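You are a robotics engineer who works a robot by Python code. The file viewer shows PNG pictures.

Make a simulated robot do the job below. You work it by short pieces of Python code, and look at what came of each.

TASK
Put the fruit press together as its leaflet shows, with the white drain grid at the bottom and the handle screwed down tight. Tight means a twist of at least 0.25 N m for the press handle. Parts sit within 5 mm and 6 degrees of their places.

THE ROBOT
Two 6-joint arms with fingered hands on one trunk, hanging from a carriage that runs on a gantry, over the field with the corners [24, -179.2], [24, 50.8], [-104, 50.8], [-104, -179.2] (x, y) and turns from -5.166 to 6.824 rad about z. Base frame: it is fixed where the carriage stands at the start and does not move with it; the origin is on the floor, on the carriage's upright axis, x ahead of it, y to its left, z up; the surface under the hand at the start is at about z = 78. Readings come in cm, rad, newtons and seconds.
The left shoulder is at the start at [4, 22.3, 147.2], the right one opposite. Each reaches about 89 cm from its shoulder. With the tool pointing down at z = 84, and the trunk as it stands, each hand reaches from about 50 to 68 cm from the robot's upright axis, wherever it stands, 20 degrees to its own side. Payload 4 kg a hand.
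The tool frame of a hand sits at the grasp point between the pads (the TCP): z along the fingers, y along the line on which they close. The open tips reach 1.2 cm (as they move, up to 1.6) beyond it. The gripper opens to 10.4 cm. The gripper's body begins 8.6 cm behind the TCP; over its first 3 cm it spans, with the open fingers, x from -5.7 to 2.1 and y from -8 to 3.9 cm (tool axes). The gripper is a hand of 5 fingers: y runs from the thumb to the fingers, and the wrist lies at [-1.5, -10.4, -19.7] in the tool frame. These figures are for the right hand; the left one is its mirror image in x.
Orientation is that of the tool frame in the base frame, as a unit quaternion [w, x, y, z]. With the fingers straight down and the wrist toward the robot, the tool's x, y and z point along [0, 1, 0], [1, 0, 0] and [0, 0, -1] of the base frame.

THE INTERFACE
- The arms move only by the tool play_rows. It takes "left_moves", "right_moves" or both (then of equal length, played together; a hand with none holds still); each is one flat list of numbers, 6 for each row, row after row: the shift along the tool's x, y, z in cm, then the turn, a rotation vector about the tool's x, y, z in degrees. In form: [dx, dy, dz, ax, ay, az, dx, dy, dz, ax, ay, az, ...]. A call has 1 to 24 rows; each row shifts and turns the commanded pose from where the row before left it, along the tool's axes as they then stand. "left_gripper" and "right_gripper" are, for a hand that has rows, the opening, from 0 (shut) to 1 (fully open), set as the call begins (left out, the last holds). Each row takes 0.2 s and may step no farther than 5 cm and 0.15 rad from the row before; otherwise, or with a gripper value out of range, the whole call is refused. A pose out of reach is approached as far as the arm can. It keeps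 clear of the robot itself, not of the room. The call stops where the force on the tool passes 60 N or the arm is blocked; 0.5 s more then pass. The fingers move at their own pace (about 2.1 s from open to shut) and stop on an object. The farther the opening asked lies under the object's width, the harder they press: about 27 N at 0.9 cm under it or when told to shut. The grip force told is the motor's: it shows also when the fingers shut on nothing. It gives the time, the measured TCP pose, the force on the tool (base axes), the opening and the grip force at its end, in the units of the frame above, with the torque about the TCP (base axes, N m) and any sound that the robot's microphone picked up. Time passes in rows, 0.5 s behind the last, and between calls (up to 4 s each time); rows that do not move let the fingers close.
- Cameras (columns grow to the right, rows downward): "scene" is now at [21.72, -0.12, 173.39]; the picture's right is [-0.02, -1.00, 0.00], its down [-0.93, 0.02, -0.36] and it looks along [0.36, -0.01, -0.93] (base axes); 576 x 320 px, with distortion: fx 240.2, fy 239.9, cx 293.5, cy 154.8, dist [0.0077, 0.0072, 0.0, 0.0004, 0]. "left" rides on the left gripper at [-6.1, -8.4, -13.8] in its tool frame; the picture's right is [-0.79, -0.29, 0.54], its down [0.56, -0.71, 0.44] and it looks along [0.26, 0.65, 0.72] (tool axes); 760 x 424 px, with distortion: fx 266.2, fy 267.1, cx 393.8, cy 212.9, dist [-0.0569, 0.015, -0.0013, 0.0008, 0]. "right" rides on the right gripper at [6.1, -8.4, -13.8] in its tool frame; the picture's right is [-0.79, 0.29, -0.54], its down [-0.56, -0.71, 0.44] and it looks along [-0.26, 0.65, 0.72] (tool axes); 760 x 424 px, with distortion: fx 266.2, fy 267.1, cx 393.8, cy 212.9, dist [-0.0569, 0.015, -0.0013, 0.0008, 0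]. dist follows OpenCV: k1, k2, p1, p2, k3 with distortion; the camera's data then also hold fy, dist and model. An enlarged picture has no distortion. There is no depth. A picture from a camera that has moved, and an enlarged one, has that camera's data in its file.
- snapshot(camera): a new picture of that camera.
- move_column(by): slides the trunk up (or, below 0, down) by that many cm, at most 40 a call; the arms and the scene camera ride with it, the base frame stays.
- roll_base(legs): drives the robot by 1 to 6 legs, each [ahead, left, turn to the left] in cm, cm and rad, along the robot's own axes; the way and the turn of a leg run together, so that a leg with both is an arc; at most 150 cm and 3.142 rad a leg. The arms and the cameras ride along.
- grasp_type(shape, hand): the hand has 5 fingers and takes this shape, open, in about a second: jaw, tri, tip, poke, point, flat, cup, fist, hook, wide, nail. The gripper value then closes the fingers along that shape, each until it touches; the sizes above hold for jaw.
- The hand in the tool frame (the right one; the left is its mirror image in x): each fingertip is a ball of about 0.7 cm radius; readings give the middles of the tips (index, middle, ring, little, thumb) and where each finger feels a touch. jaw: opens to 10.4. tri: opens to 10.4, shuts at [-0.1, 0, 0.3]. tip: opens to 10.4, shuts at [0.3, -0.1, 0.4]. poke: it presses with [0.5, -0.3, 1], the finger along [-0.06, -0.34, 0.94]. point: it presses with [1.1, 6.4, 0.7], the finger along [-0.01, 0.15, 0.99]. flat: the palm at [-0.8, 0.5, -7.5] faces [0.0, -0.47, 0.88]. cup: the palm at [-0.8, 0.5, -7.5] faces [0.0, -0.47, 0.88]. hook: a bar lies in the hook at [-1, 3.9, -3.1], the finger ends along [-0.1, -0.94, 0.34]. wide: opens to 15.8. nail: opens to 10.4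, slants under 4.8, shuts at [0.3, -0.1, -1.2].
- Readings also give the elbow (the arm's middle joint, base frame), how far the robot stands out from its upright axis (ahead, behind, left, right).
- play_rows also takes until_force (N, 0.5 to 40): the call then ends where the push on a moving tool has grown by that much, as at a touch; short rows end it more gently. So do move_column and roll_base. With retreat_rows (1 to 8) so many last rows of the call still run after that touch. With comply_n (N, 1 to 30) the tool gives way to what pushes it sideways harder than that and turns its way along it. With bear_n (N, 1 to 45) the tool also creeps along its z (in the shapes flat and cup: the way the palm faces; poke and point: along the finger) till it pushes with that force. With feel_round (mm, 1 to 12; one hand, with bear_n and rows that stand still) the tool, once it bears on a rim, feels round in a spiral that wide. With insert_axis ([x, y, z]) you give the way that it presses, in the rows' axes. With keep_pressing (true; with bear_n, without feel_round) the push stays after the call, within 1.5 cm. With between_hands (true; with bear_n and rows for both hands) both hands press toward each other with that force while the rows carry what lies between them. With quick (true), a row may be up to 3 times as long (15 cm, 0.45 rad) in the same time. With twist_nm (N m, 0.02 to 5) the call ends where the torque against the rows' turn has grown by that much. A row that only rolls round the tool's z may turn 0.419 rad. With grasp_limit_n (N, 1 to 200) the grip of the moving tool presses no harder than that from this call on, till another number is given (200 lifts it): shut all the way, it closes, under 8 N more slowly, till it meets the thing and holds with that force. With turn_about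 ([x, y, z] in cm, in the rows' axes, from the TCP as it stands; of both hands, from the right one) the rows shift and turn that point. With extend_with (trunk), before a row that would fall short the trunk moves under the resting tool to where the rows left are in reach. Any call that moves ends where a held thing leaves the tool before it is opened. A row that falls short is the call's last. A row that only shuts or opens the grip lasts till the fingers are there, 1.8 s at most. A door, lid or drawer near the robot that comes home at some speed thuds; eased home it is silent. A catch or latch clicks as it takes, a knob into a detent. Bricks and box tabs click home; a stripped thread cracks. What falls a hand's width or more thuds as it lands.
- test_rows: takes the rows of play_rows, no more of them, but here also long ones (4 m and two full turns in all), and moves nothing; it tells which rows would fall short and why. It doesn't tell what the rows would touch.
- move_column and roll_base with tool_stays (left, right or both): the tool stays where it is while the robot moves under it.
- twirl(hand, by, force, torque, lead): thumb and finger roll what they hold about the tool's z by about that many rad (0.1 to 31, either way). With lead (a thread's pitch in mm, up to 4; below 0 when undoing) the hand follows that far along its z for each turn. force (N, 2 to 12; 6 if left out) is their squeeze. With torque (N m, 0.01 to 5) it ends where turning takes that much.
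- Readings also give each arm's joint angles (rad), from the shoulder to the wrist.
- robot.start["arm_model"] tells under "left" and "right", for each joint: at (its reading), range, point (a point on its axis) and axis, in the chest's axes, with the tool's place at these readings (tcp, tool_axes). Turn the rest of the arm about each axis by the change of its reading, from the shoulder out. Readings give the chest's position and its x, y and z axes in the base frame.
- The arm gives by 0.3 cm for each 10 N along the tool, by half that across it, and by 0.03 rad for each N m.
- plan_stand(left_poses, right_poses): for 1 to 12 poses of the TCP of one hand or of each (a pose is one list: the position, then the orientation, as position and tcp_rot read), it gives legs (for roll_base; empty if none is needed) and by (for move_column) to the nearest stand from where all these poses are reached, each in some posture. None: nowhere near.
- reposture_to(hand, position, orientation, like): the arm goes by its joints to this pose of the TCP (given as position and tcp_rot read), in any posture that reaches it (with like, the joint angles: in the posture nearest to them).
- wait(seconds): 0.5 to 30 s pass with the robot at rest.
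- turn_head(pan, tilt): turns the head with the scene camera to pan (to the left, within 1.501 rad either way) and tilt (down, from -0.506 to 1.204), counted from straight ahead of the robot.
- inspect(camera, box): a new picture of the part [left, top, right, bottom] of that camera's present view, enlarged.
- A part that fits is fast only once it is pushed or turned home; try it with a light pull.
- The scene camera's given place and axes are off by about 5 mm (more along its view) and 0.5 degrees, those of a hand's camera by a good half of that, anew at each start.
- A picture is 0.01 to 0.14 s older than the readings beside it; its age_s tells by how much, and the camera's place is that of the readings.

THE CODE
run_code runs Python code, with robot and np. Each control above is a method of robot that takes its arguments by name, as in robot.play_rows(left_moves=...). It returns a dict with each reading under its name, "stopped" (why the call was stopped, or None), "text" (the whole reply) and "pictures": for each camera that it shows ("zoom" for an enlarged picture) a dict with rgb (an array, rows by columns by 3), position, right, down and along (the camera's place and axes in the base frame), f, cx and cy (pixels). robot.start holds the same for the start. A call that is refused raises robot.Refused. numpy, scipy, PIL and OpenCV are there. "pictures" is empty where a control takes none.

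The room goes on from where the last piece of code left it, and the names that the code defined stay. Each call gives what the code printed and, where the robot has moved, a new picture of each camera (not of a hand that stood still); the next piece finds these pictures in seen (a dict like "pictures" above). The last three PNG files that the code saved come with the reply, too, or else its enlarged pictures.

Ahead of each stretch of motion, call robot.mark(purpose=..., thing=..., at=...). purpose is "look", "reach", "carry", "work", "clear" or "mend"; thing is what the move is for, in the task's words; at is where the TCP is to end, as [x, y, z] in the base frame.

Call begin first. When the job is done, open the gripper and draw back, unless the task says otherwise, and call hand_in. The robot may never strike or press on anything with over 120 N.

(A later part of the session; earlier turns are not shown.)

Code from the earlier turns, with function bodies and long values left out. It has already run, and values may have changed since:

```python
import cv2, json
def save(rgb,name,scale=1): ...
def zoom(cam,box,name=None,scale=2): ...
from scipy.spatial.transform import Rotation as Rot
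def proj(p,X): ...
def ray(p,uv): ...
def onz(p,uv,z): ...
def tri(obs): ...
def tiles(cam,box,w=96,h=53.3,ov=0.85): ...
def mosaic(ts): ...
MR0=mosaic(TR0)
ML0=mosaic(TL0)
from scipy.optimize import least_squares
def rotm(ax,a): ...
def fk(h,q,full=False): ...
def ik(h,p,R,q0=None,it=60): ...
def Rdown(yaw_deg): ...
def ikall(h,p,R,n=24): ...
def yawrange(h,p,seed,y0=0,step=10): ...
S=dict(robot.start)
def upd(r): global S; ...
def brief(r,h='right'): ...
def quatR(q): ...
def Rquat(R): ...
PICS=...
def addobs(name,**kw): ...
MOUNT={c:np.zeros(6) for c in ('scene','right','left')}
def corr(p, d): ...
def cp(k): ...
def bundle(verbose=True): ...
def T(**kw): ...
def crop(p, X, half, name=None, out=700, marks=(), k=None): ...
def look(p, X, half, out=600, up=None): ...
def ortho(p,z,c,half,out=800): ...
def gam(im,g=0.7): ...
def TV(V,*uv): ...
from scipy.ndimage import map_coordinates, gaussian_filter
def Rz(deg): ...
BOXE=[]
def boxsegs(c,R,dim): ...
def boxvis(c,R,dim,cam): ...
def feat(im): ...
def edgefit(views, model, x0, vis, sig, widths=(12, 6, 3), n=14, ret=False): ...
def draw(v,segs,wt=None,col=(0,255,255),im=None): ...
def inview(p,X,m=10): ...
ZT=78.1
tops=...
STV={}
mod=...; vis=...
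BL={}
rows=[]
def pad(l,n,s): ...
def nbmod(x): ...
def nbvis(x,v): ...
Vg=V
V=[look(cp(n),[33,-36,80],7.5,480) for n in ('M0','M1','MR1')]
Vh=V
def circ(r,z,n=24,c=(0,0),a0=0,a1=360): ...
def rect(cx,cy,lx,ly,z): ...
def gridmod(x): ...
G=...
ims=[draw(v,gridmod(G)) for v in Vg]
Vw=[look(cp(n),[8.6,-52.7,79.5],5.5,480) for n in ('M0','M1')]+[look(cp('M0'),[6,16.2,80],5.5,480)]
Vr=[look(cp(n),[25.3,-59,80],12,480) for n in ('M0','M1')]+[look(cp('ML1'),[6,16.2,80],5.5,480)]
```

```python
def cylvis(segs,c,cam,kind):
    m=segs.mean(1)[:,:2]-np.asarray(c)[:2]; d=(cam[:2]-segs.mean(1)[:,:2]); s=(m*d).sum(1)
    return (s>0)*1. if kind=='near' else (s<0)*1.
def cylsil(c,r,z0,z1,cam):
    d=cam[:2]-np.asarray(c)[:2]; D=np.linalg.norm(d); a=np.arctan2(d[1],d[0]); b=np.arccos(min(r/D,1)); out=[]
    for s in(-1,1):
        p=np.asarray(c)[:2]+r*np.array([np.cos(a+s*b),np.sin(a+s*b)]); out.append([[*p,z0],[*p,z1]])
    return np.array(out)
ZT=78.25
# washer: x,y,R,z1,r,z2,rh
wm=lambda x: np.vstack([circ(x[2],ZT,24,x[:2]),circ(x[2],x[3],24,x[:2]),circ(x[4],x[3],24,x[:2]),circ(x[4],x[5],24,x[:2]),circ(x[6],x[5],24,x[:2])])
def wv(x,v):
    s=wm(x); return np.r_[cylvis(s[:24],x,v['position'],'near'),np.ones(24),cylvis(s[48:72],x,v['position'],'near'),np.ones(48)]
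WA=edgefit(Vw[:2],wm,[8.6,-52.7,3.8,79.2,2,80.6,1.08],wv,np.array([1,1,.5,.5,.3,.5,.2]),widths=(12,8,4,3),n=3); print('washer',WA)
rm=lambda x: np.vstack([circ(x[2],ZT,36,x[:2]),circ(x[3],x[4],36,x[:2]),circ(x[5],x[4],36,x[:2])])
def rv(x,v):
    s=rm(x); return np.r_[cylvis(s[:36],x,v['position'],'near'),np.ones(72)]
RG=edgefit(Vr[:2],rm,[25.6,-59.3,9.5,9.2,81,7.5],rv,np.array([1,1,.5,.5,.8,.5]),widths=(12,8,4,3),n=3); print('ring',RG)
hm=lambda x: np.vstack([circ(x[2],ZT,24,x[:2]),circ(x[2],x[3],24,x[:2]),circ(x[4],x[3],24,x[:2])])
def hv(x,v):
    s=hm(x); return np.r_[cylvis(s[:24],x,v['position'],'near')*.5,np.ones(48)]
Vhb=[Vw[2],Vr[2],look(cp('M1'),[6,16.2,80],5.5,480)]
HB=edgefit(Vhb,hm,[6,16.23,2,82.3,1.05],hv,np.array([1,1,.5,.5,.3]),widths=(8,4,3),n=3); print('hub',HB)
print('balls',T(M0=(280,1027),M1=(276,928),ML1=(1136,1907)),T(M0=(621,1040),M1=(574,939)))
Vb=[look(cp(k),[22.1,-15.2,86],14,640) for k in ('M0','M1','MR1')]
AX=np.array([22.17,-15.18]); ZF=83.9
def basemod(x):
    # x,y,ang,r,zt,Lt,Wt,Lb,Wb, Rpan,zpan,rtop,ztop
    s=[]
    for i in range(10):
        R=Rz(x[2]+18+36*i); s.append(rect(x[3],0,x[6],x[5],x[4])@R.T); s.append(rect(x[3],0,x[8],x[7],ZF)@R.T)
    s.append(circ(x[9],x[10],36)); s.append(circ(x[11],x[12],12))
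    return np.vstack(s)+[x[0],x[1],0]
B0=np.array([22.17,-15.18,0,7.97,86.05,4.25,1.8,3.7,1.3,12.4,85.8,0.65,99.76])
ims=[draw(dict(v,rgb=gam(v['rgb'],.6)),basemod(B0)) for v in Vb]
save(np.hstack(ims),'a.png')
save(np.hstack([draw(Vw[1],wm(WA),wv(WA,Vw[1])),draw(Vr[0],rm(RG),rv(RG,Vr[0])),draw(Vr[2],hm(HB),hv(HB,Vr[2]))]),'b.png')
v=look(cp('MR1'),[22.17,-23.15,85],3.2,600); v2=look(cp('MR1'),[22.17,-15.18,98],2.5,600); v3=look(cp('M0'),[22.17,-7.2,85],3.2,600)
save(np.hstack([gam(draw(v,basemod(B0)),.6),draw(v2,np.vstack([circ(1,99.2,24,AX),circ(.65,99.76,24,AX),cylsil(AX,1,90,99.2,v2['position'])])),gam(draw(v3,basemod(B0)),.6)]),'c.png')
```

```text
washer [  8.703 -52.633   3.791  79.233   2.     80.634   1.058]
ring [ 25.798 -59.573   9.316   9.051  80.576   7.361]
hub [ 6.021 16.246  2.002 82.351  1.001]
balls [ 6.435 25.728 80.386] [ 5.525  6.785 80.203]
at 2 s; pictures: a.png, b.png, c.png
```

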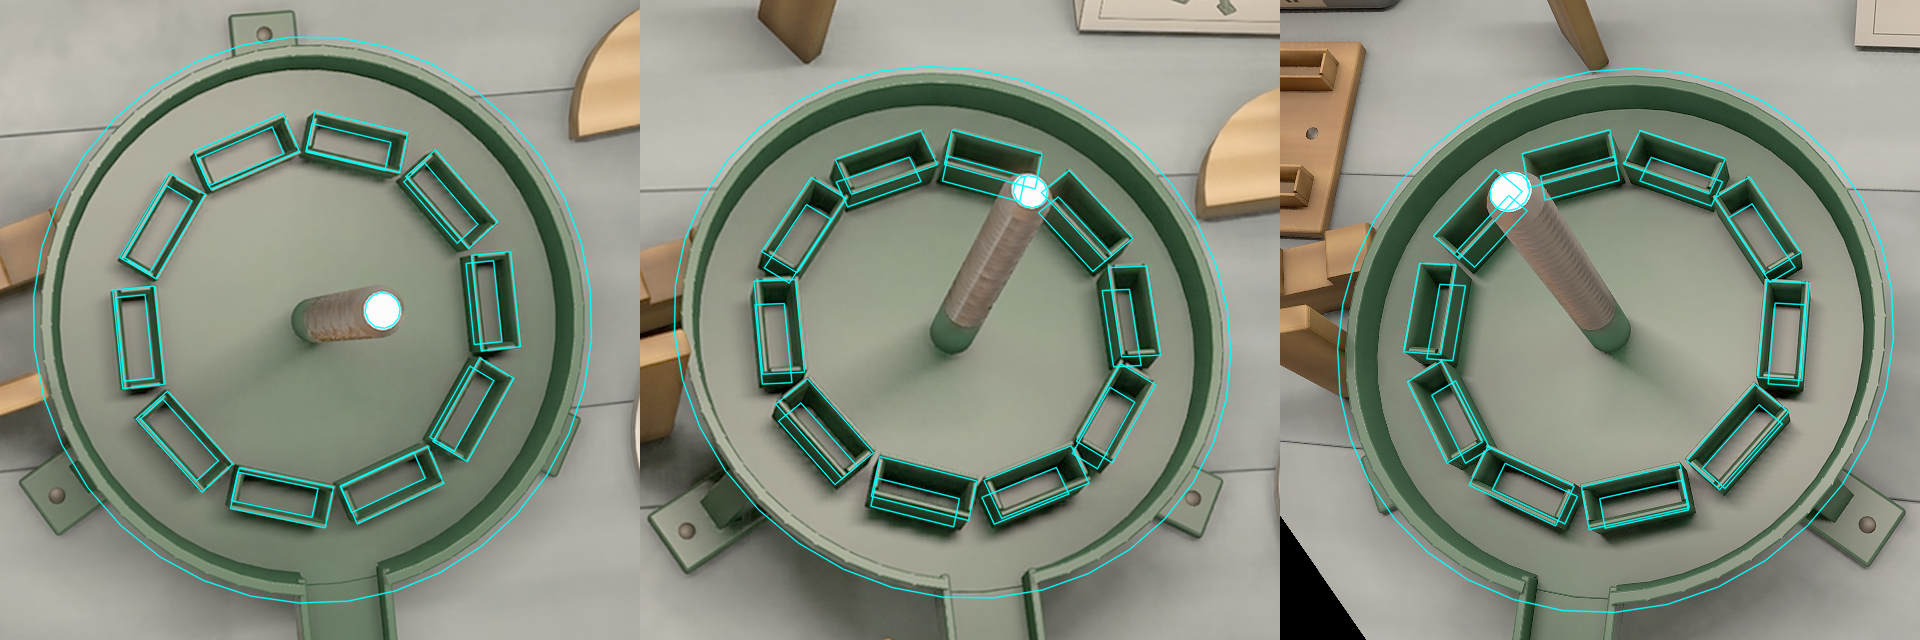

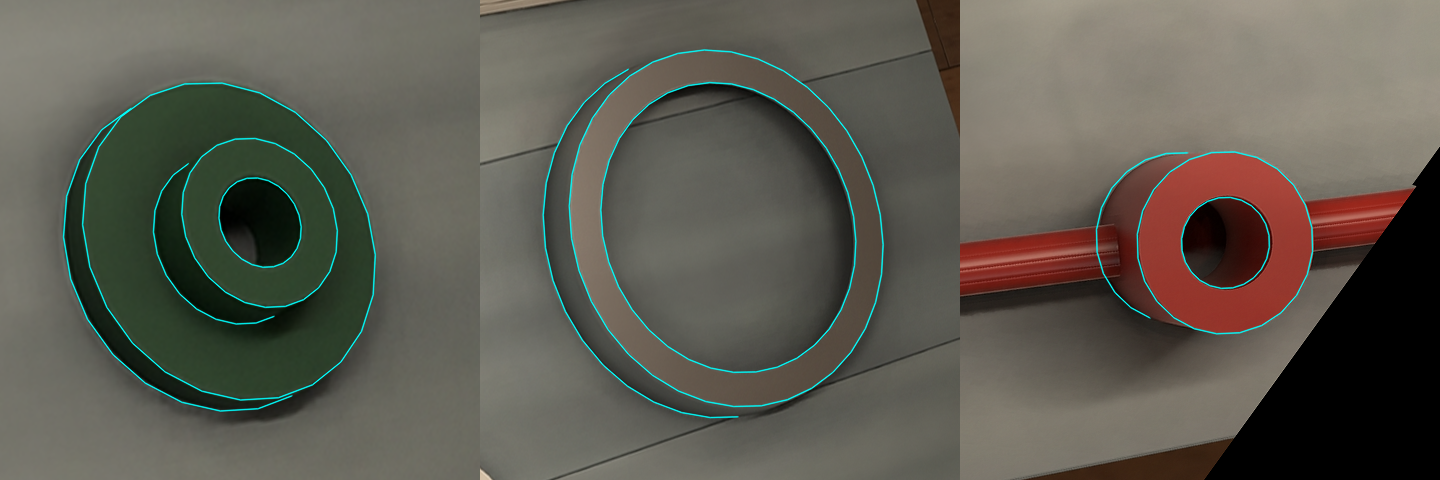

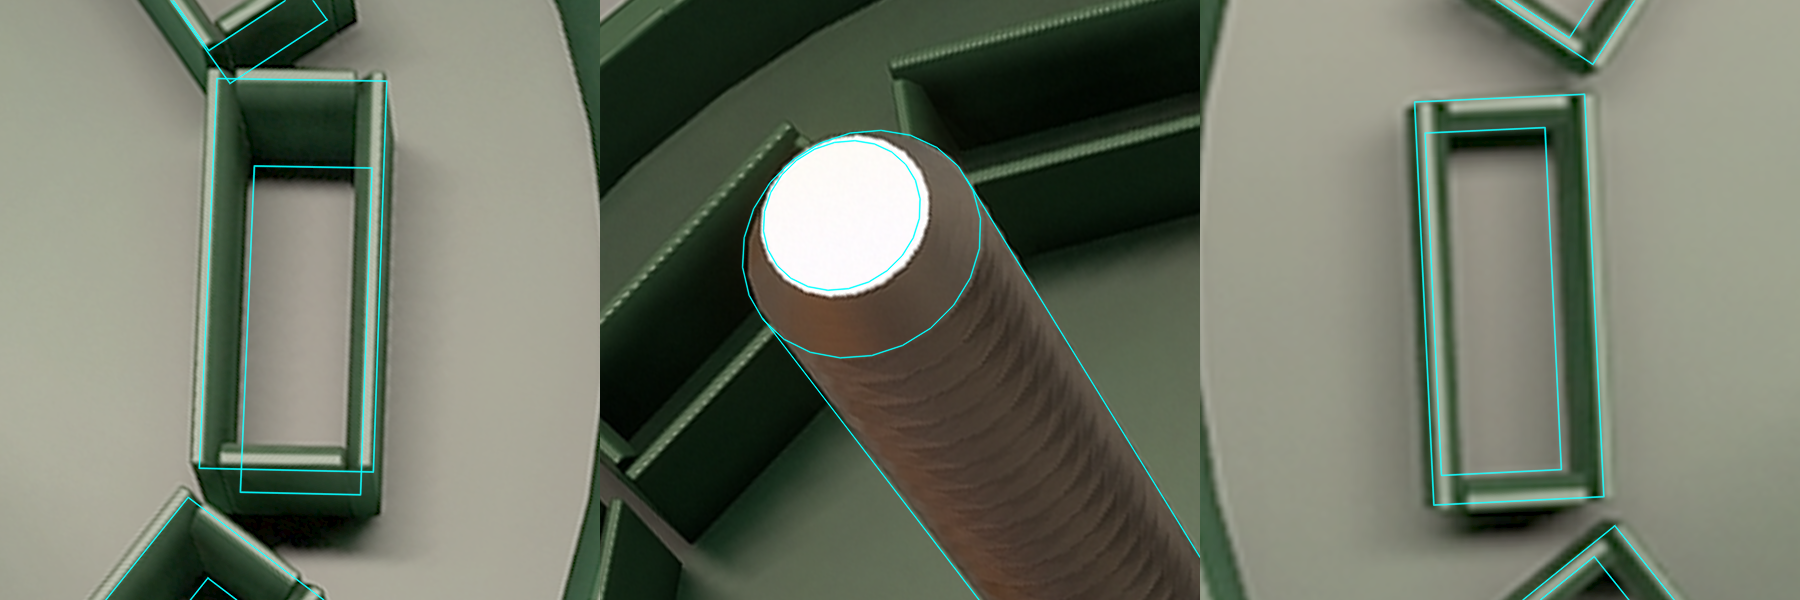

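```python
from scipy.spatial.transform import Slerp
def meas(h,st=None):
    st=st or S; return np.array(st[h+'_position'],float),quatR(st[h+'_tcp_rot'])
CMD={h:meas(h) for h in('left','right')}
def chest(st=None):
    st=st or S; A=np.array(st['chest axes'],float).T; return np.array(st['chest position'],float),A
def yawof(R): return np.degrees(np.arctan2(R[1,1],R[0,1]))
def tiltof(R): return np.degrees(np.arccos(np.clip(-R[2,2],-1,1)))
def path(start,wps,v=4.0,w=0.13,blend=4.0,acc=1.4,vend=0.6):
    P_=[np.array(start[0],float)]+[np.array(p,float) for p,_ in wps]; Rs=[start[1]]+[R for _,R in wps]
    ps=[];rs=[];sp=[]
    for i in range(len(P_)-1):
        rv=Rot.from_matrix(Rs[i].T@Rs[i+1]).as_rotvec(); L=max(np.linalg.norm(P_[i+1]-P_[i]),np.linalg.norm(rv)*v/w); n=max(1,int(np.ceil(L/0.05)))
        t=np.arange(n)/n; ps.append(P_[i]+t[:,None]*(P_[i+1]-P_[i])); rs.append((Rot.from_matrix(Rs[i])*Rot.from_rotvec(t[:,None]*rv)).as_quat())
    ps=np.vstack(ps+[P_[-1][None]]); rs=np.vstack(rs+[Rot.from_matrix(Rs[-1]).as_quat()[None]])
    for i in range(1,len(rs)):
        if rs[i]@rs[i-1]<0: rs[i]*=-1
    N=len(ps); k=min(int(blend/0.05/2),N-1)
    if k>0 and len(wps)>1:
        def sm(a):
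            e=np.vstack([2*a[0]-a[k:0:-1],a,2*a[-1]-a[-2:-k-2:-1]]); c=np.vstack([np.zeros(a.shape[1]),np.cumsum(e,0)]); return (c[2*k+1:]-c[:-2*k-1])/(2*k+1)
        ps=sm(ps); rs=sm(rs)
    RR=Rot.from_quat(rs); ds=np.maximum(np.linalg.norm(np.diff(ps,axis=0),axis=1),(RR[:-1].inv()*RR[1:]).magnitude()*v/w)+1e-9
    s=np.r_[0,np.cumsum(ds)]; sm_=(s[1:]+s[:-1])/2
    vel=np.minimum(v,np.minimum(np.sqrt(vend**2+2*acc*sm_),np.sqrt(vend**2+2*acc*0.7*(s[-1]-sm_))))
    t=np.r_[0,np.cumsum(ds/vel)]; n=max(1,int(np.ceil(t[-1]-1e-6))); tt=np.arange(1,n+1)/n*t[-1]
    pp=np.stack([np.interp(tt,t,ps[:,j]) for j in range(3)],1); qq=np.stack([np.interp(tt,t,rs[:,j]) for j in range(4)],1)
    return [(p,Rot.from_quat(q).as_matrix()) for p,q in zip(pp,qq)]
def torows(start,poses):
    p0,R0=start; out=[]
    for p,R in poses:
        out.append(np.r_[R0.T@(p-p0),np.degrees(Rot.from_matrix(R0.T@R).as_rotvec())]); p0,R0=p,R
    return np.array(out)
def flat(rows): return [round(float(x),4) for x in np.asarray(rows).ravel()]
def test(h,wps,**kw):
    rows=torows(CMD[h],wps); r=robot.test_rows(**{h+'_moves':flat(rows)}); return r['text']
Rg=Rdown(-21.6); pg=np.array([*(G[:2]+4.3*np.array([np.cos(np.radians(G[2])),np.sin(np.radians(G[2]))])),80.2]); print(pg)
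print(test('right',[(pg+[0,0,25],Rg),(pg+[0,0,15],Rg),(pg+[0,0,8],Rg),(pg,Rg)]))
c,A=chest()
for dzc in (0,-7):
  for z in (105,95):
    c2=c+[0,0,dzc]; tgt=np.array([pg[0],pg[1],z])
    sols=ikall('right',A.T@(tgt-c2),A.T@Rg); q0=np.array(S['right_joint angles'])
    for q,mg in sols:
        tr=np.array([c2+A@fk('right',q0+t*(q-q0))[0] for t in np.linspace(0,1,7)])
        print(dzc,z,q,round(mg,2),'\n',tr.round(0).tolist())
```

```text
[ 12.925 -41.756  80.2  ]
right hand would fall short: row 2, 3, 4 (row 2: joint 1 at its end (1 is at the shoulder); short by 8.9 cm and 0.0 rad; another posture of the arm reaches the last pose; with extend_with the robot looks for a place from which the rows are in reach)
right fingertips at the last pose, as now bent (base frame): [[18.8, -42.9, 79.9], [18.1, -44.9, 79.8], [17.3, -46.8, 80.2], [16.1, -48.9, 82.0], [7.5, -39.6, 80.0]]
0 105 [-0.196  0.749  0.     1.951  0.332 -1.142  0.705] 0.56 
 [[18.0, -32.0, 117.0], [18.0, -38.0, 118.0], [18.0, -43.0, 118.0], [16.0, -46.0, 116.0], [14.0, -47.0, 113.0], [13.0, -46.0, 109.0], [13.0, -42.0, 105.0]]
0 105 [-0.179  1.111  0.     1.74  -2.441  0.93  -2.464] 0.42 
 [[18.0, -32.0, 117.0], [20.0, -32.0, 121.0], [21.0, -32.0, 125.0], [20.0, -30.0, 125.0], [17.0, -29.0, 120.0], [15.0, -33.0, 112.0], [13.0, -42.0, 105.0]]
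0 105 [-1.113  1.978  0.     1.861 -0.093 -0.558  2.387] 0.04 
 [[18.0, -32.0, 117.0], [17.0, -34.0, 115.0], [17.0, -36.0, 113.0], [16.0, -37.0, 111.0], [15.0, -39.0, 109.0], [14.0, -40.0, 107.0], [13.0, -42.0, 105.0]]
0 95 [-0.135  0.834  0.     1.506 -2.577  0.793 -2.679] 0.29 
 [[18.0, -32.0, 117.0], [21.0, -35.0, 121.0], [23.0, -37.0, 125.0], [22.0, -36.0, 124.0], [20.0, -35.0, 117.0], [17.0, -37.0, 106.0], [13.0, -42.0, 95.0]]
0 95 [-0.146  0.525  0.     1.669  0.205 -0.933  0.539] 0.84 
 [[18.0, -32.0, 117.0], [19.0, -40.0, 118.0], [18.0, -46.0, 117.0], [16.0, -51.0, 113.0], [14.0, -52.0, 108.0], [13.0, -49.0, 101.0], [13.0, -42.0, 95.0]]
-7 105 [-0.727  1.672  0.     2.083  0.369 -0.752  1.651] 0.43 
 [[18.0, -32.0, 110.0], [17.0, -34.0, 109.0], [17.0, -36.0, 109.0], [16.0, -38.0, 108.0], [15.0, -39.0, 107.0], [14.0, -40.0, 106.0], [13.0, -42.0, 105.0]]
-7 105 [-0.757  2.147  0.     1.871 -2.469  0.476 -1.34 ] 0.39 
 [[18.0, -32.0, 110.0], [19.0, -30.0, 112.0], [20.0, -28.0, 113.0], [18.0, -26.0, 112.0], [15.0, -26.0, 110.0], [12.0, -32.0, 106.0], [13.0, -42.0, 105.0]]
-7 105 [-0.244  1.015  0.     2.103  0.477 -1.195  0.907] 0.41 
 [[18.0, -32.0, 110.0], [18.0, -37.0, 111.0], [17.0, -41.0, 111.0], [16.0, -43.0, 111.0], [15.0, -44.0, 109.0], [14.0, -44.0, 107.0], [13.0, -42.0, 105.0]]
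-7 95 [-0.184  0.669  0.     1.874  0.286 -1.089  0.646] 0.64 
 [[18.0, -32.0, 110.0], [18.0, -39.0, 111.0], [18.0, -44.0, 110.0], [16.0, -47.0, 108.0], [14.0, -48.0, 104.0], [13.0, -47.0, 100.0], [13.0, -42.0, 95.0]]
-7 95 [-0.169  1.02   0.     1.681 -2.492  0.901 -2.528] 0.37 
 [[18.0, -32.0, 110.0], [20.0, -33.0, 114.0], [22.0, -33.0, 118.0], [21.0, -31.0, 118.0], [18.0, -30.0, 112.0], [15.0, -34.0, 103.0], [13.0, -42.0, 95.0]]
at 2 s; pictures: scene
```

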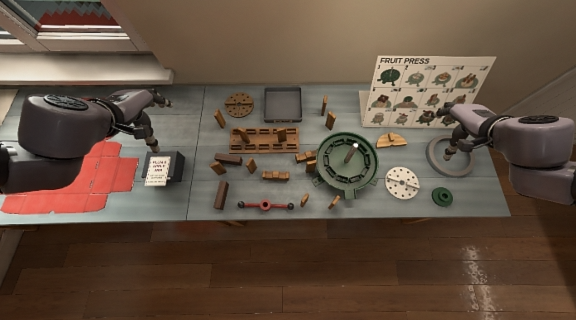

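```python
def sync(*hs):
    for h in hs or ('left','right'): CMD[h]=meas(h)
robot.mark(purpose="reach",thing="white drain grid",at=[float(pg[0]),float(pg[1]),92.0])
upd(robot.move_column(by=-7))
r=upd(robot.reposture_to(hand="right",position=[float(pg[0]),float(pg[1]),92.0],orientation=[float(x) for x in Rquat(Rg)],like=[-0.17,0.62,0,1.8,0.25,-1.03,0.6]))
brief(r); print(r['right_joint angles'],r['chest position'])
r=upd(robot.grasp_type(shape="tri",hand="right")); sync()
print(r['text'])
```

```text
stopped=None  position=[12.82, -41.64, 92.07]  contact_force=[0.0, -0.2, -0.6]  torque=[0.01, -0.03, 0.0]  width=10.37  gripper_force=0.1
[-0.169, 0.597, 0.0, 1.791, 0.239, -1.028, 0.599] [-31.2, 6.17, 140.17]
time_s: 7.7
left_position: [18.11, 36.79, 115.65]
left_tcp_rot: [0.0, 0.707, 0.707, 0.0]
left_contact_force: [-0.1, -0.2, -0.2]
left_torque: [0.05, 0.0, 0.01]
left_width: 10.38
left_gripper_force: 0.1
left_shape: jaw
left_fingertips: [[-1.11, 5.78, 0.32], [0.98, 5.86, 0.47], [3.08, 5.91, 0.0], [5.46, 5.47, -1.73], [0.04, -5.82, 0.21]]
left_joint angles: [-0.661, 2.344, 0.0, 2.244, 0.384, -0.52, 2.025]
left_elbow: [-9.9, 53.23, 157.46]
right_position: [12.84, -41.64, 92.11]
right_tcp_rot: [0.002, 0.828, 0.561, -0.001]
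right_contact_force: [0.7, 0.0, -0.2]
right_torque: [-0.01, -0.01, -0.01]
right_width: 10.38
right_gripper_force: 0.1
right_shape: tri
right_fingertips: [[1.09, 5.83, 0.26], [-1.04, 5.9, 0.38], [-2.63, -0.67, -5.11], [-4.22, -1.08, -5.58], [0.01, -5.84, 0.22]]
right_joint angles: [-0.169, 0.599, 0.0, 1.792, 0.239, -1.028, 0.6]
right_elbow: [-28.99, -35.32, 111.86]
trunk travel left (down, up): [-65.5, 14.5]
robot x, y, heading: [-31.32, 5.97, 0.002]
stands out: [57.0, 9.4, 55.0, 54.5]
chest position: [-31.19, 6.17, 140.17]
chest axes: [[1.0, 0.0, 0.0], [0.0, 1.0, 0.0], [0.0, 0.0, 1.0]]
head pan, tilt: [-0.021, 1.201]
at 8 s; pictures: scene, right, left
```

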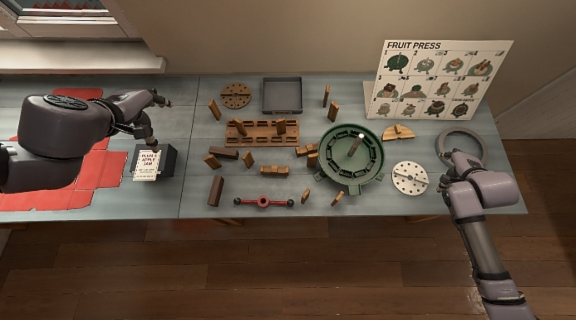

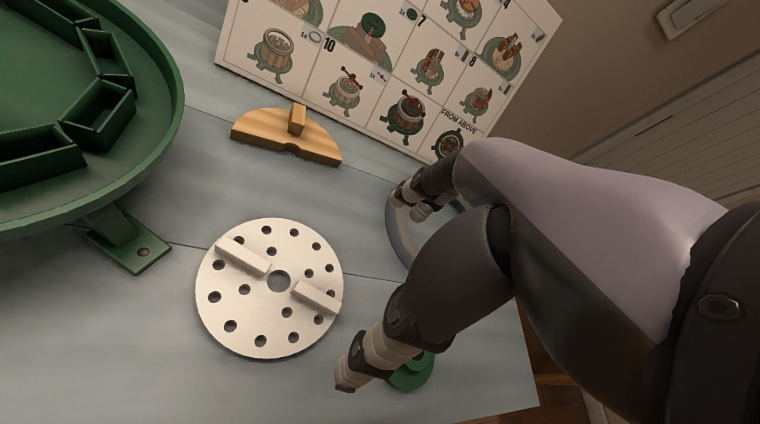

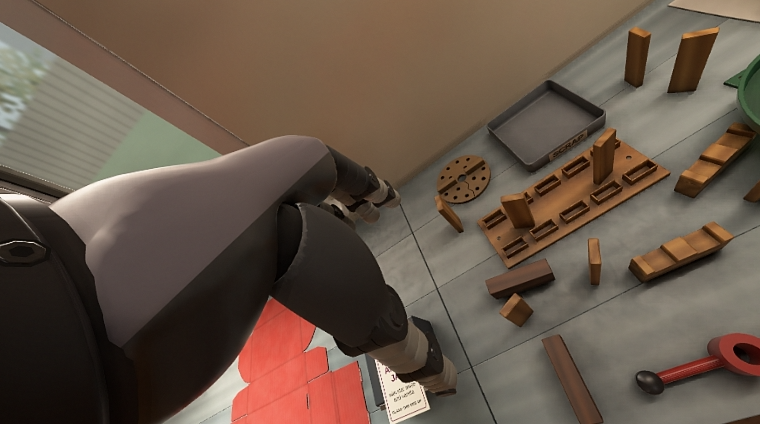

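```python
SIZE={'scene':(576,320),'right':(760,424),'left':(760,424)}
def raw(cam): return robot.snapshot(camera=cam)['pictures'][cam]
def shot(cam,X,half,out=600,up=None,base=None,rawout=False):
    b=base or raw(cam); X=np.asarray(X,float); W_,H=SIZE[cam]
    a=X-b['position']; a/=np.linalg.norm(a); u=np.cross(a,[0.3,0.2,1]);u/=np.linalg.norm(u);v=np.cross(a,u)
    t=np.linspace(0,2*np.pi,16)[:,None]; pts=X+1.25*half*(np.cos(t)*u+np.sin(t)*v)
    pts=pts[(pts-b['position'])@b['along']>0.35*np.linalg.norm(pts-b['position'],axis=1)]
    uv=proj(b,pts); lo=np.maximum(uv.min(0),0); hi=np.minimum(uv.max(0),[W_,H])
    if (hi-lo<4).any(): return None
    tw,th=W_/6,H/6
    if hi[0]-lo[0]<=tw*1.15 and hi[1]-lo[1]<=th*1.15:
        c=(lo+hi)/2; s=max((hi[0]-lo[0])/tw,(hi[1]-lo[1])/th,1); c=np.clip(c,[tw*s/2,th*s/2],[W_-tw*s/2,H-th*s/2])
        p=zoom(cam,[c[0]-tw*s/2,c[1]-th*s/2,c[0]+tw*s/2,c[1]+th*s/2])
    else:
        s=max(1,(hi[1]-lo[1])/th/2.6,(hi[0]-lo[0])/tw/1.8); w,h=tw*s,th*s
        c=(lo+hi)/2; ex=np.maximum(hi-lo,[w,h]); c=np.clip(c,ex/2,np.array([W_,H])-ex/2)
        p=mosaic(tiles(cam,[c[0]-ex[0]/2,c[1]-ex[1]/2,c[0]+ex[0]/2,c[1]+ex[1]/2],w,h,ov=0.92))
    q=look(corr(p,MOUNT[cam]),X,half,out,up); q['cam']=cam; q['raw']=p
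    q['mask']=cv2.erode((q['rgb'].sum(2)>0).astype(np.uint8),np.ones((15,15),np.uint8))>0
    return q
def tipsw(h):
    p,R=meas(h); return np.array(S[h+'_fingertips'])@R.T+p
def balls(v,Xs,r=0.7,im=None,col=(255,0,255)):
    im=(v['rgb'] if im is None else im).copy()
    for X in np.atleast_2d(Xs):
        u=proj(v,X); rr=r*v['f']/((X-v['position'])@v['along'])
        if rr>0 and np.abs(u).max()<5000: cv2.circle(im,tuple((u*16).astype(int)),int(rr*16),col,1,cv2.LINE_AA,4)
    return im
v=shot('right',[14.5,-37.8,79.3],7.5)
G2=edgefit([v],gridmod,G,lambda x,v:np.ones(120),np.array([1,1,5,.5,.001,.001]),widths=(8,5,3),n=3); print(G,G2)
tw=tipsw('right')
v1=shot('right',tw[4],3,400); v2=shot('right',tw[0],3,400); v3=shot('scene',tw[[0,4]].mean(0)+[0,0,5],12,600)
save(np.hstack([draw(v,gridmod(G)),balls(v3,tw)]),'a.png'); save(np.hstack([balls(v1,tw),balls(v2,tw)]),'b.png')
```

```text
[  14.508  -37.758 -111.594   79.256    6.603    1.083] [  14.595  -37.617 -111.631   79.091    6.603    1.083]
at 8 s; pictures: a.png, b.png
```

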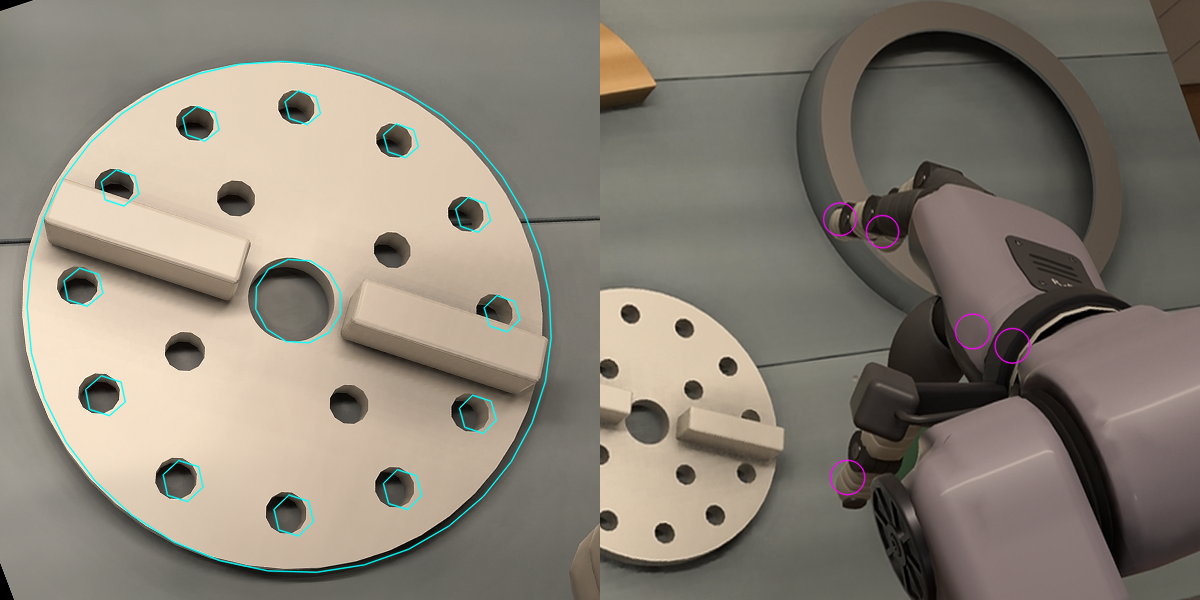

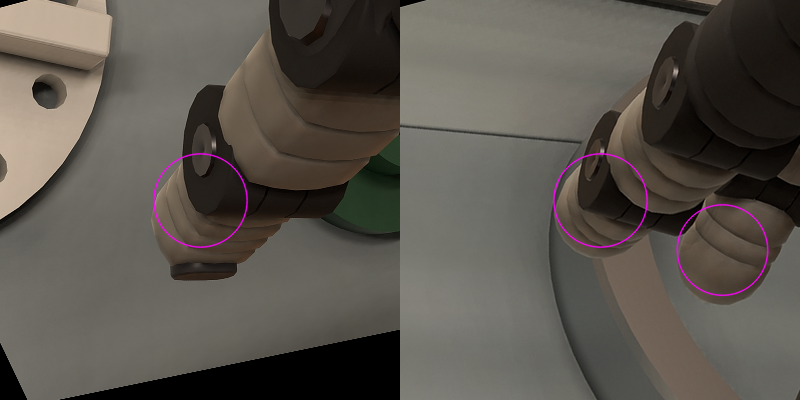

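```python
LOG=[]
def play(h,poses,grip=None,still=0,**kw):
    rows=torows(CMD[h],poses) if len(poses) else np.zeros((0,6))
    if still: rows=np.vstack([rows,np.zeros((still,6))])
    assert len(rows)<=24,len(rows)
    a={h+'_moves':flat(rows)}
    if grip is not None: a[h+'_gripper']=float(grip)
    r=upd(robot.play_rows(**a,**kw)); p,R=meas(h); F=np.linalg.norm(r[h+'_contact_force'])
    want=poses[-1] if len(poses) else CMD[h]
    e=p-want[0]; er=Rot.from_matrix(R@want[1].T).as_rotvec()
    special=r['stopped'] or any(k in kw for k in('bear_n','comply_n','feel_round','extend_with')) or np.linalg.norm(e)>0.6
    if special: CMD[h]=(p,R)
    elif F<3: CMD[h]=(want[0]+0.5*e,Rot.from_rotvec(0.5*er).as_matrix()@want[1])
    else: CMD[h]=want
    LOG.append((h,want,{k:v for k,v in r.items() if k not in('pictures','text')}))
    extra=[l for l in r['text'].split('\n') if l.split(':')[0] not in KNOWN]
    print(f"[{h[0]} t={r['time_s']}] p={p.round(2)} err={e.round(2)} rot={np.degrees(er).round(2)} yaw={yawof(R):.1f} F={r[h+'_contact_force']} T={r[h+'_torque']} w={r[h+'_width']} gf={r[h+'_gripper_force']}",*(['STOP:',r['stopped']] if r['stopped'] else []),*extra)
    return r
KNOWN=set(robot.start.keys())
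def go(h,wps,grip=None,v=4.0,w=0.13,blend=4.0,acc=1.4,vend=0.6,minrows=0,still=0,**kw):
    ps=path(CMD[h],wps,v,w,blend,acc,vend)
    while len(ps)<minrows:
        v*=0.9;w*=0.9;acc*=0.85; ps=path(CMD[h],wps,v,w,blend,acc,min(vend,v))
    while len(ps)+still>24:
        n=min(24,len(ps)-3); r=play(h,ps[:n],grip,**kw); ps=ps[n:]; grip=None
        if r['stopped']: return r
    return play(h,ps,grip,still,**kw)
def mark(purpose,thing,at): robot.mark(purpose=purpose,thing=thing,at=[round(float(a),1) for a in at])
pg=np.array([12.925+0.04,-41.756+0.07,80.75])
mark('reach','white drain grid',pg)
r=go('right',[(pg,Rg)],grip=0.26,minrows=9)
print(r['right_fingertips'])
```

```text
[r t=10.0] p=[ 12.96 -41.69  80.57] err=[-0.   -0.   -0.18] rot=[0.   0.   0.25] yaw=-21.3 F=[0.8, -0.7, 0.0] T=[0.0, 0.0, -0.02] w=2.73 gf=0.0 right joints allow a turn about the tool's z of: [2.269, -1.571]
[[0.67, 2.09, 0.39], [-0.95, 2.06, 0.39], [-2.61, -0.69, -5.53], [-4.19, -1.01, -6.22], [0.01, -2.22, 0.33]]
at 10 s; pictures: scene, right
```

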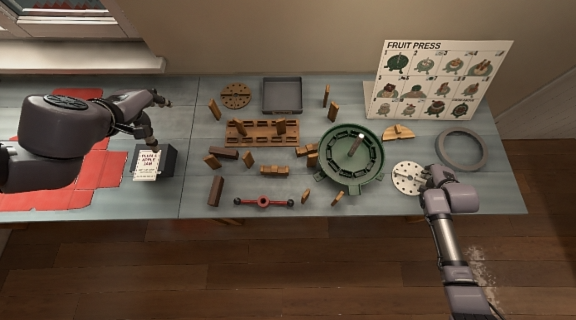

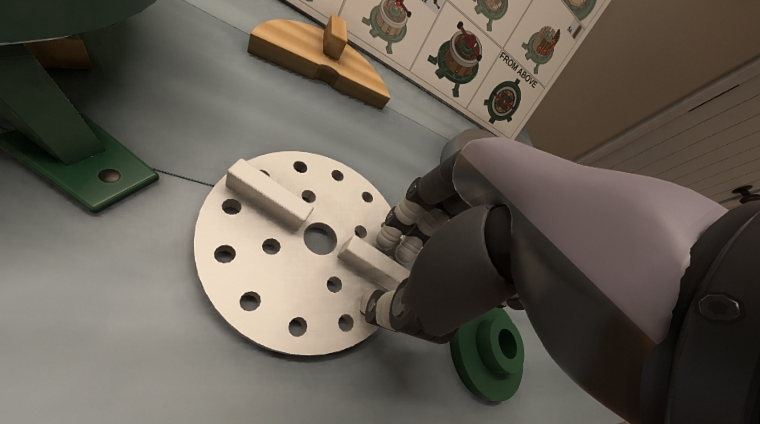

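```python
U1=mosaic(tiles('right',[0,0,200,220],w=152,h=85)); U1c=corr(U1,MOUNT['right'])
save(gam(U1['rgb'],0.55),'a.png',0.8)
v=shot('right',pg+[0,0,-0.5],4,600)
save(balls(v,tipsw('right')),'b.png')
print(U1['position'])
```

```text
[  7.36 -33.02  94.42]
at 10 s; pictures: a.png, b.png
```

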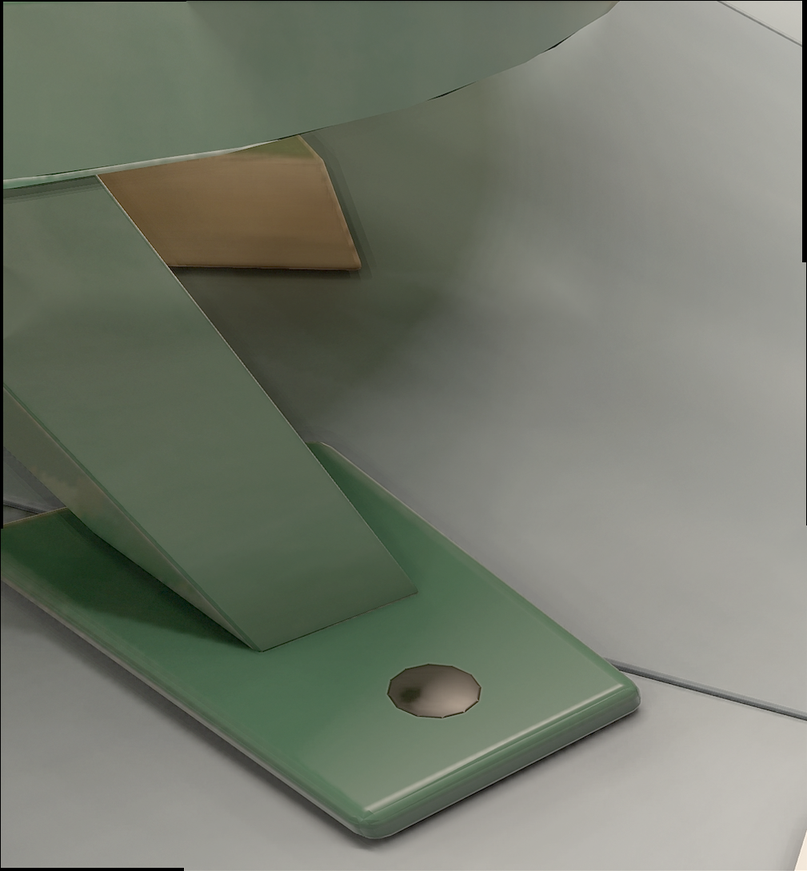

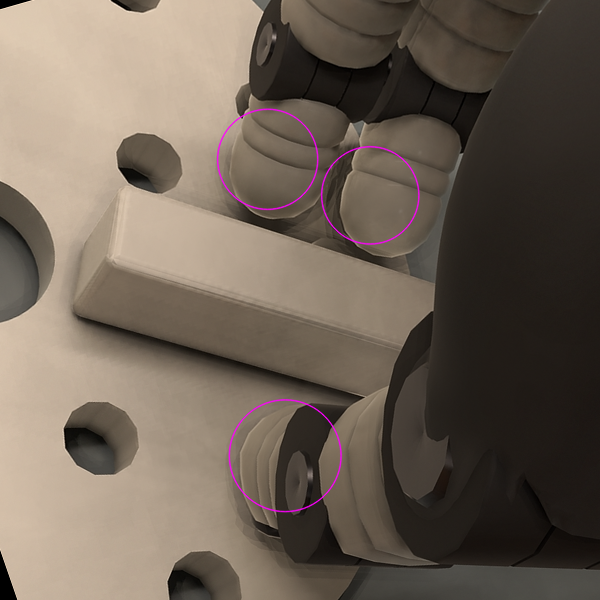

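```python
for n,uv,z in [('corner bottom',(361,270),ZT),('edge bottom',(168,267),ZT),('corner top',(324,160),ZT+1.8),('arc top',(299,136),ZT+1.8),('foot c1',(640,700),78.6),('foot c2',(370,825),78.6),('foot c3',(322,443),78.7),('leg b1',(417,593),78.75),('leg b2',(259,650),78.75),('bolt',(434,688),78.8)]:
    print(n,onz(U1c,np.array(uv)/0.8,z))
def oncyl(p,uv,r,c=AX):
    d=ray(p,uv);o=p['position'];a=d[:2]@d[:2];b=2*d[:2]@(o[:2]-c);cc=(o[:2]-c)@(o[:2]-c)-r*r
    return o+d*(-b-np.sqrt(b*b-4*a*cc))/2/a
for uv in [(10,182),(200,159),(440,96),(560,44)]: print([oncyl(U1c,np.array(uv)/0.8,r).round(2) for r in (11.6,12.0)])
print('leg top',[onz(U1c,np.array((97,176))/0.8,z) for z in (82,83)])
```

```text
corner bottom [ 21.861 -23.508  78.25 ]
edge bottom [ 20.696 -22.194  78.25 ]
corner top [ 21.811 -23.585  80.05 ]
arc top [ 22.044 -23.257  80.05 ]
foot c1 [ 15.996 -28.762  78.6  ]
foot c2 [ 13.499 -27.181  78.6  ]
foot c3 [ 18.419 -24.701  78.7  ]
leg b1 [ 16.602 -26.339  78.75 ]
leg b2 [ 15.288 -25.543  78.75 ]
bolt [ 15.323 -27.023  78.8  ]
[array([ 16.21, -25.13,  83.99]), array([ 15.9 , -25.41,  84.35])]
[array([ 17.26, -25.69,  83.96]), array([ 16.9 , -25.96,  84.34])]
[array([ 19.34, -26.43,  83.98]), array([ 18.84, -26.71,  84.41])]
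[array([ 21.06, -26.73,  83.93]), array([ 20.38, -27.05,  84.44])]
leg top [array([ 18.389, -23.909,  82.   ]), array([ 17.493, -24.662,  83.   ])]
at 10 s; pictures: none, as the robot has not moved
```

```python
mark('reach','white drain grid',pg)
r=play('right',[],grip=0.0,still=1); print(r['right_fingertips'],[l for l in r['text'].split('\n') if 'touch' in l])
Rp=Rdown(0); ph=np.array([AX[0],AX[1]-4.3,103.6])
mark('carry','white drain grid',ph)
r=go('right',[(CMD['right'][0]+[0,0,6],Rg)],v=2.0)
print(r['right_fingertips'])
```

```text
[r t=11.7] p=[ 12.96 -41.69  80.57] err=[-0.   -0.   -0.09] rot=[0.   0.   0.13] yaw=-21.3 F=[-0.3, 0.3, 0.2] T=[-0.02, -0.04, 0.02] w=0.61 gf=26.7 left_mean force: [-0.19, -0.02, -0.09] right_mean force: [0.21, 0.03, 0.07] right_touch: [[0.73, 0.58, 0.45], [-1.06, 0.6, 0.4], -, -, [-0.01, -0.61, 0.24]] right joints allow a turn about the tool's z of: [2.269, -1.571]
[[0.55, 1.07, 0.37], [-0.92, 1.03, 0.42], [-2.53, -0.71, -6.06], [-4.16, -0.97, -6.6], [0.01, -1.12, 0.19]] ['right_touch: [[0.73, 0.58, 0.45], [-1.06, 0.6, 0.4], -, -, [-0.01, -0.61, 0.24]]']
[r t=13.7] p=[ 13.02 -41.91  86.54] err=[ 0.06 -0.22 -0.07] rot=[ 0.32 -0.06 -0.26] yaw=-21.9 F=[0.6, 0.3, -1.2] T=[-0.06, 0.03, 0.03] w=0.58 gf=26.8 right_touch: [[0.69, 0.66, 0.39], [-0.92, 0.63, 0.37], -, -, [0.01, -0.69, 0.29]] right joints allow a turn about the tool's z of: [2.793, -2.269]
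[[0.55, 1.15, 0.45], [-0.92, 1.03, 0.42], [-2.77, -0.42, -6.56], [-4.36, -0.68, -7.16], [0.06, -0.98, 0.22]]
at 14 s; pictures: scene, right
```

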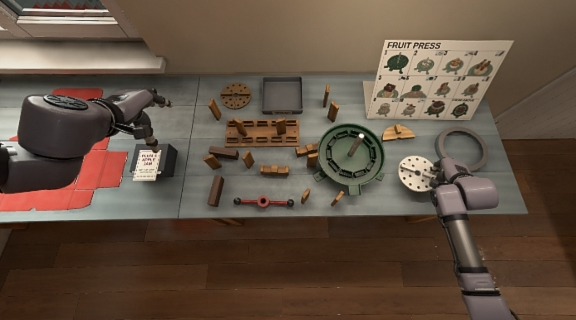

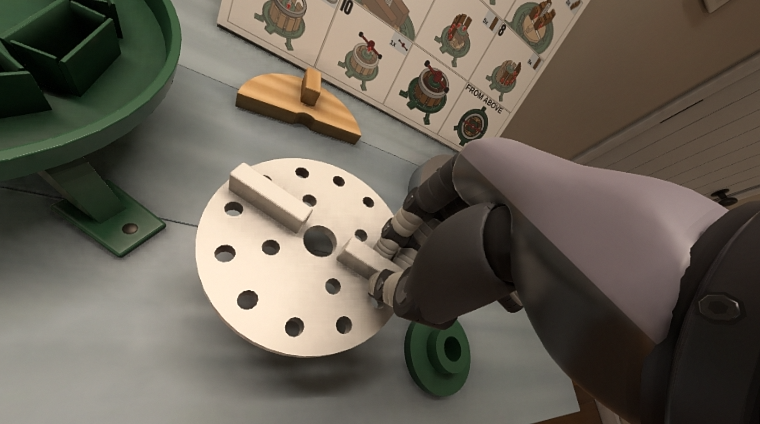

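```python
MS=[]
def addms(h,st,p):
    pp,R=meas(h,st); A=R.T@np.stack([p['right'],p['down'],p['along']],1); t=R.T@(p['position']-pp)
    if h=='left': m=np.diag([-1,1,1.]); t=m@t; A=m@A@np.diag([-1,1,1.])
    MS.append((t,A))
addms('right',robot.start,MR0); addms('left',robot.start,ML0); addms('right',S,seen['right']); addms('left',S,raw('left')); addms('right',LOG[0][2],U1)
def nominal(h):
    t=(np.sum([m[0] for m in MS],0)+15*np.array([6.1,-8.4,-13.8]))/(len(MS)+15); A=np.mean([m[1] for m in MS],0); U,_,Vt=np.linalg.svd(A); A=U@Vt
    if h=='left': m=np.diag([-1,1,1.]); t=m@t; A=m@A@np.diag([-1,1,1.])
    return t,A
print([m[0] for m in MS],nominal('right'))
def atpose(p,h,pose):
    t,A=nominal(h); q=dict(p); q['position']=pose[0]+pose[1]@t; B=pose[1]@A; q['right'],q['down'],q['along']=B[:,0],B[:,1],B[:,2]; return q
def hshot(h,X,half,out=600,up=None,pose=None):
    v=shot(h,X,half,out,up)
    if v is None: return None
    pose=pose or CMD[h]
    q=look(corr(atpose(v['raw'],h,pose),MOUNT[h]),X,half,out,up); q['cam']=h;q['raw']=v['raw'];q['pose']=pose
    q['mask']=cv2.erode((q['rgb'].sum(2)>0).astype(np.uint8),np.ones((15,15),np.uint8))>0
    return q
def pose6(x,R0=np.eye(3)): return np.array(x[:3]),Rot.from_rotvec(np.radians(x[3:6])).as_matrix()@R0
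def fit6(views,segs,p0,R0,vis=None,sig=(1,1,1,8,8,8),widths=(16,10,5,3),n=5):
    mod=lambda x: segs@pose6(x,R0)[1].T+x[:3]
    vf=(lambda x,v: np.ones(len(segs))) if vis is None else (lambda x,v: vis(*pose6(x,R0),v))
    x=edgefit(views,mod,np.r_[p0,0,0,0],vf,np.array(sig,float),widths,n); return pose6(x,R0)
def ypr(R):
    z=R[:,2]; return np.array([np.degrees(np.arctan2(R[1,0],R[0,0])),np.degrees(np.arcsin(z[0])),np.degrees(np.arcsin(z[1]))]).round(2)  # heading of x, lean of z toward +x, +y
GSEG=np.vstack([circ(6.6,0,36),circ(1.08,0,12)]+[circ(0.45,0,8,(5.3*np.cos(a),5.3*np.sin(a))) for a in np.radians(15+30*np.arange(12))]+[circ(0.45,0,8,(3*np.cos(a),3*np.sin(a))) for a in np.radians(45+90*np.arange(4))])
def gvis(p,R,v):
    m=GSEG.mean(1); return ((m[:,0]<3.2)).astype(float)
p,R=CMD['right']; c0=p+R@[4.3,0,1.35]
v=hshot('right',c0,8,700)
gp,gR=fit6([v],GSEG,c0,Rz(-111.6),gvis,widths=(24,16,10,5,3),n=3)
print(gp,ypr(gR),'in tool',R.T@(gp-p))
save(draw(v,GSEG@gR.T+gp,gvis(gp,gR,v)),'a.png')
```

```text
[array([  6.17 ,  -8.33 , -13.986]), array([  6.23,  -8.17, -13.87]), array([  6.21 ,  -8.282, -13.807]), array([  6.22,  -8.23, -13.84]), array([  6.036,  -8.372, -13.85 ])] (array([  6.118,  -8.369, -13.818]), array([[-0.789, -0.559, -0.257],
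       [ 0.289, -0.705,  0.648],
       [-0.543,  0.437,  0.717]]))
[ 14.539 -37.889  84.988] [-114.73    3.17    2.34] in tool [ 4.202 -0.009  1.601]
at 14 s; pictures: a.png
```

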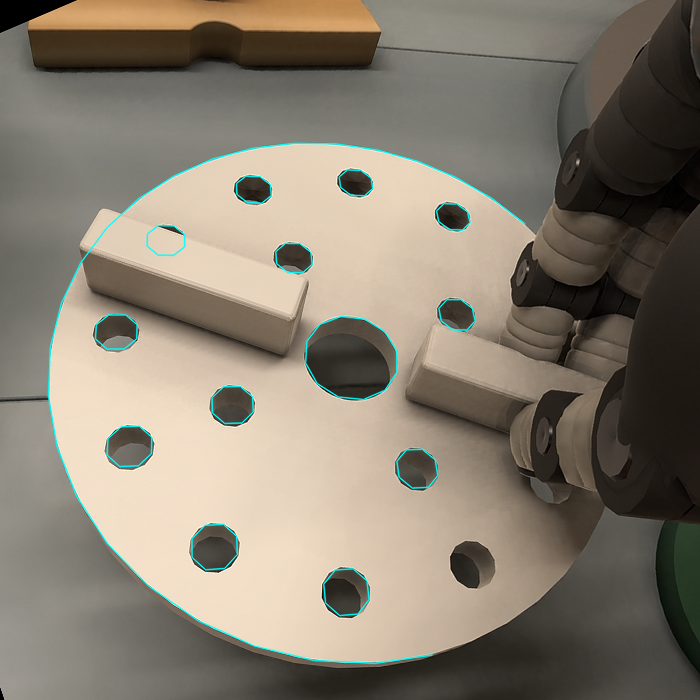

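```python
def rel(tool,obj): return tool[1].T@(obj[0]-tool[0]),tool[1].T@obj[1]
def toolfor(obj,inh):
    R=obj[1]@inh[1].T; return np.asarray(obj[0],float)-R@inh[0],R
def objat(tool,inh): return tool[0]+tool[1]@inh[0],tool[1]@inh[1]
def checkik(h,poses,q0=None,st=None,verbose=True):
    c,A=st or chest(); q=np.array(S[h+'_joint angles'] if q0 is None else q0); worst=9;we=0; js=0
    for p,R in poses:
        q2,e,mg=ik(h,A.T@(p-c),A.T@R,q,it=30); js=max(js,np.abs(q2-q).max()); q=q2; worst=min(worst,mg); we=max(we,e)
    if verbose: print('ik: margin %.2f err %.2f maxstep %.2f'%(worst,we,js),q.round(2))
    return worst,we,q
INH=rel(CMD['right'],(gp,gR))
th=toolfor((np.r_[AX,102.2],Rz(-90)),INH); print(th[0],yawof(th[1]),tiltof(th[1]))
p0=CMD['right'][0]
wps=[(np.array([p0[0]+3,p0[1]+6,th[0][2]+1]),Rot.from_matrix(np.array([CMD['right'][1],th[1]])).mean().as_matrix()),(th[0]+[0,0,0.0],th[1])]
ps=path(CMD['right'],wps,v=3.2,blend=8); checkik('right',ps)
for t in ps:
    o=objat(t,INH)[0]; print(o.round(1),round(np.linalg.norm(o[:2]-AX),1),end=' | ')
```

```text
[ 22.355 -19.468 103.54 ] 2.9982668619280335 4.065813674675318
ik: margin 0.42 err 0.00 maxstep 0.14 [ 0.25  0.02  0.    1.95  0.1  -1.51 -0.  ]
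[ 14.7 -37.5  86.2] 23.5 | [ 15.  -36.6  88.7] 22.6 | [ 15.4 -35.5  91.8] 21.4 | [ 15.7 -34.5  94.8] 20.3 | [ 16.1 -33.4  97.8] 19.2 | [ 16.5 -32.2 100.7] 18.0 | [ 17.3 -29.9 102.6] 15.5 | [ 18.3 -26.9 102.8] 12.3 | [ 19.3 -23.9 102.7] 9.2 | [ 20.3 -20.9 102.5] 6.0 | [ 21.2 -18.1 102.4] 3.1 | [ 21.8 -16.2 102.3] 1.1 | [ 22.2 -15.2 102.2] 0.0 |
at 14 s; pictures: none, as the robot has not moved
```

```python
mark('carry','white drain grid',th[0])
r=play('right',ps)
def socks(idx=range(10)): 
    return np.vstack([rect(7.97,0,1.86,4.3,86.05)@Rz(18+36*i).T for i in idx])
o=objat(CMD['right'],INH)
v=hshot('right',o[0],8,700)
gp,gR=fit6([v],GSEG,o[0],o[1],gvis,widths=(16,10,5,3),n=3)
print(gp,ypr(gR),'in tool',rel(CMD['right'],(gp,gR))[0])
vb=hshot('right',[22.17,-15.18,86],14,700)
vs=shot('scene',[22.17,-15.18,95],14,500)
save(np.hstack([draw(v,GSEG@gR.T+gp,gvis(gp,gR,v)),gam(draw(vb,basemod(B0)),.7),np.pad(draw(vs,np.vstack([GSEG@gR.T+gp,basemod(B0)])),((0,200),(0,0),(0,0)))]),'a.png')
```

```text
[r t=16.8] p=[ 22.31 -19.56 103.62] err=[-0.05 -0.09  0.08] rot=[-0.01  0.16  0.27] yaw=3.3 F=[-0.7, 0.0, -2.0] T=[-0.04, -0.03, 0.01] w=0.58 gf=27.1 right_touch: [[0.71, 0.73, 0.41], [-0.95, 0.71, 0.32], -, -, [0.09, -0.59, 0.2]] right joints allow a turn about the tool's z of: [0.524, -1.571]
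[ 22.134 -15.26  102.176] [-89.85   0.22   1.03] in tool [ 4.164 -0.014  1.663]
at 17 s; pictures: scene, right, a.png
```

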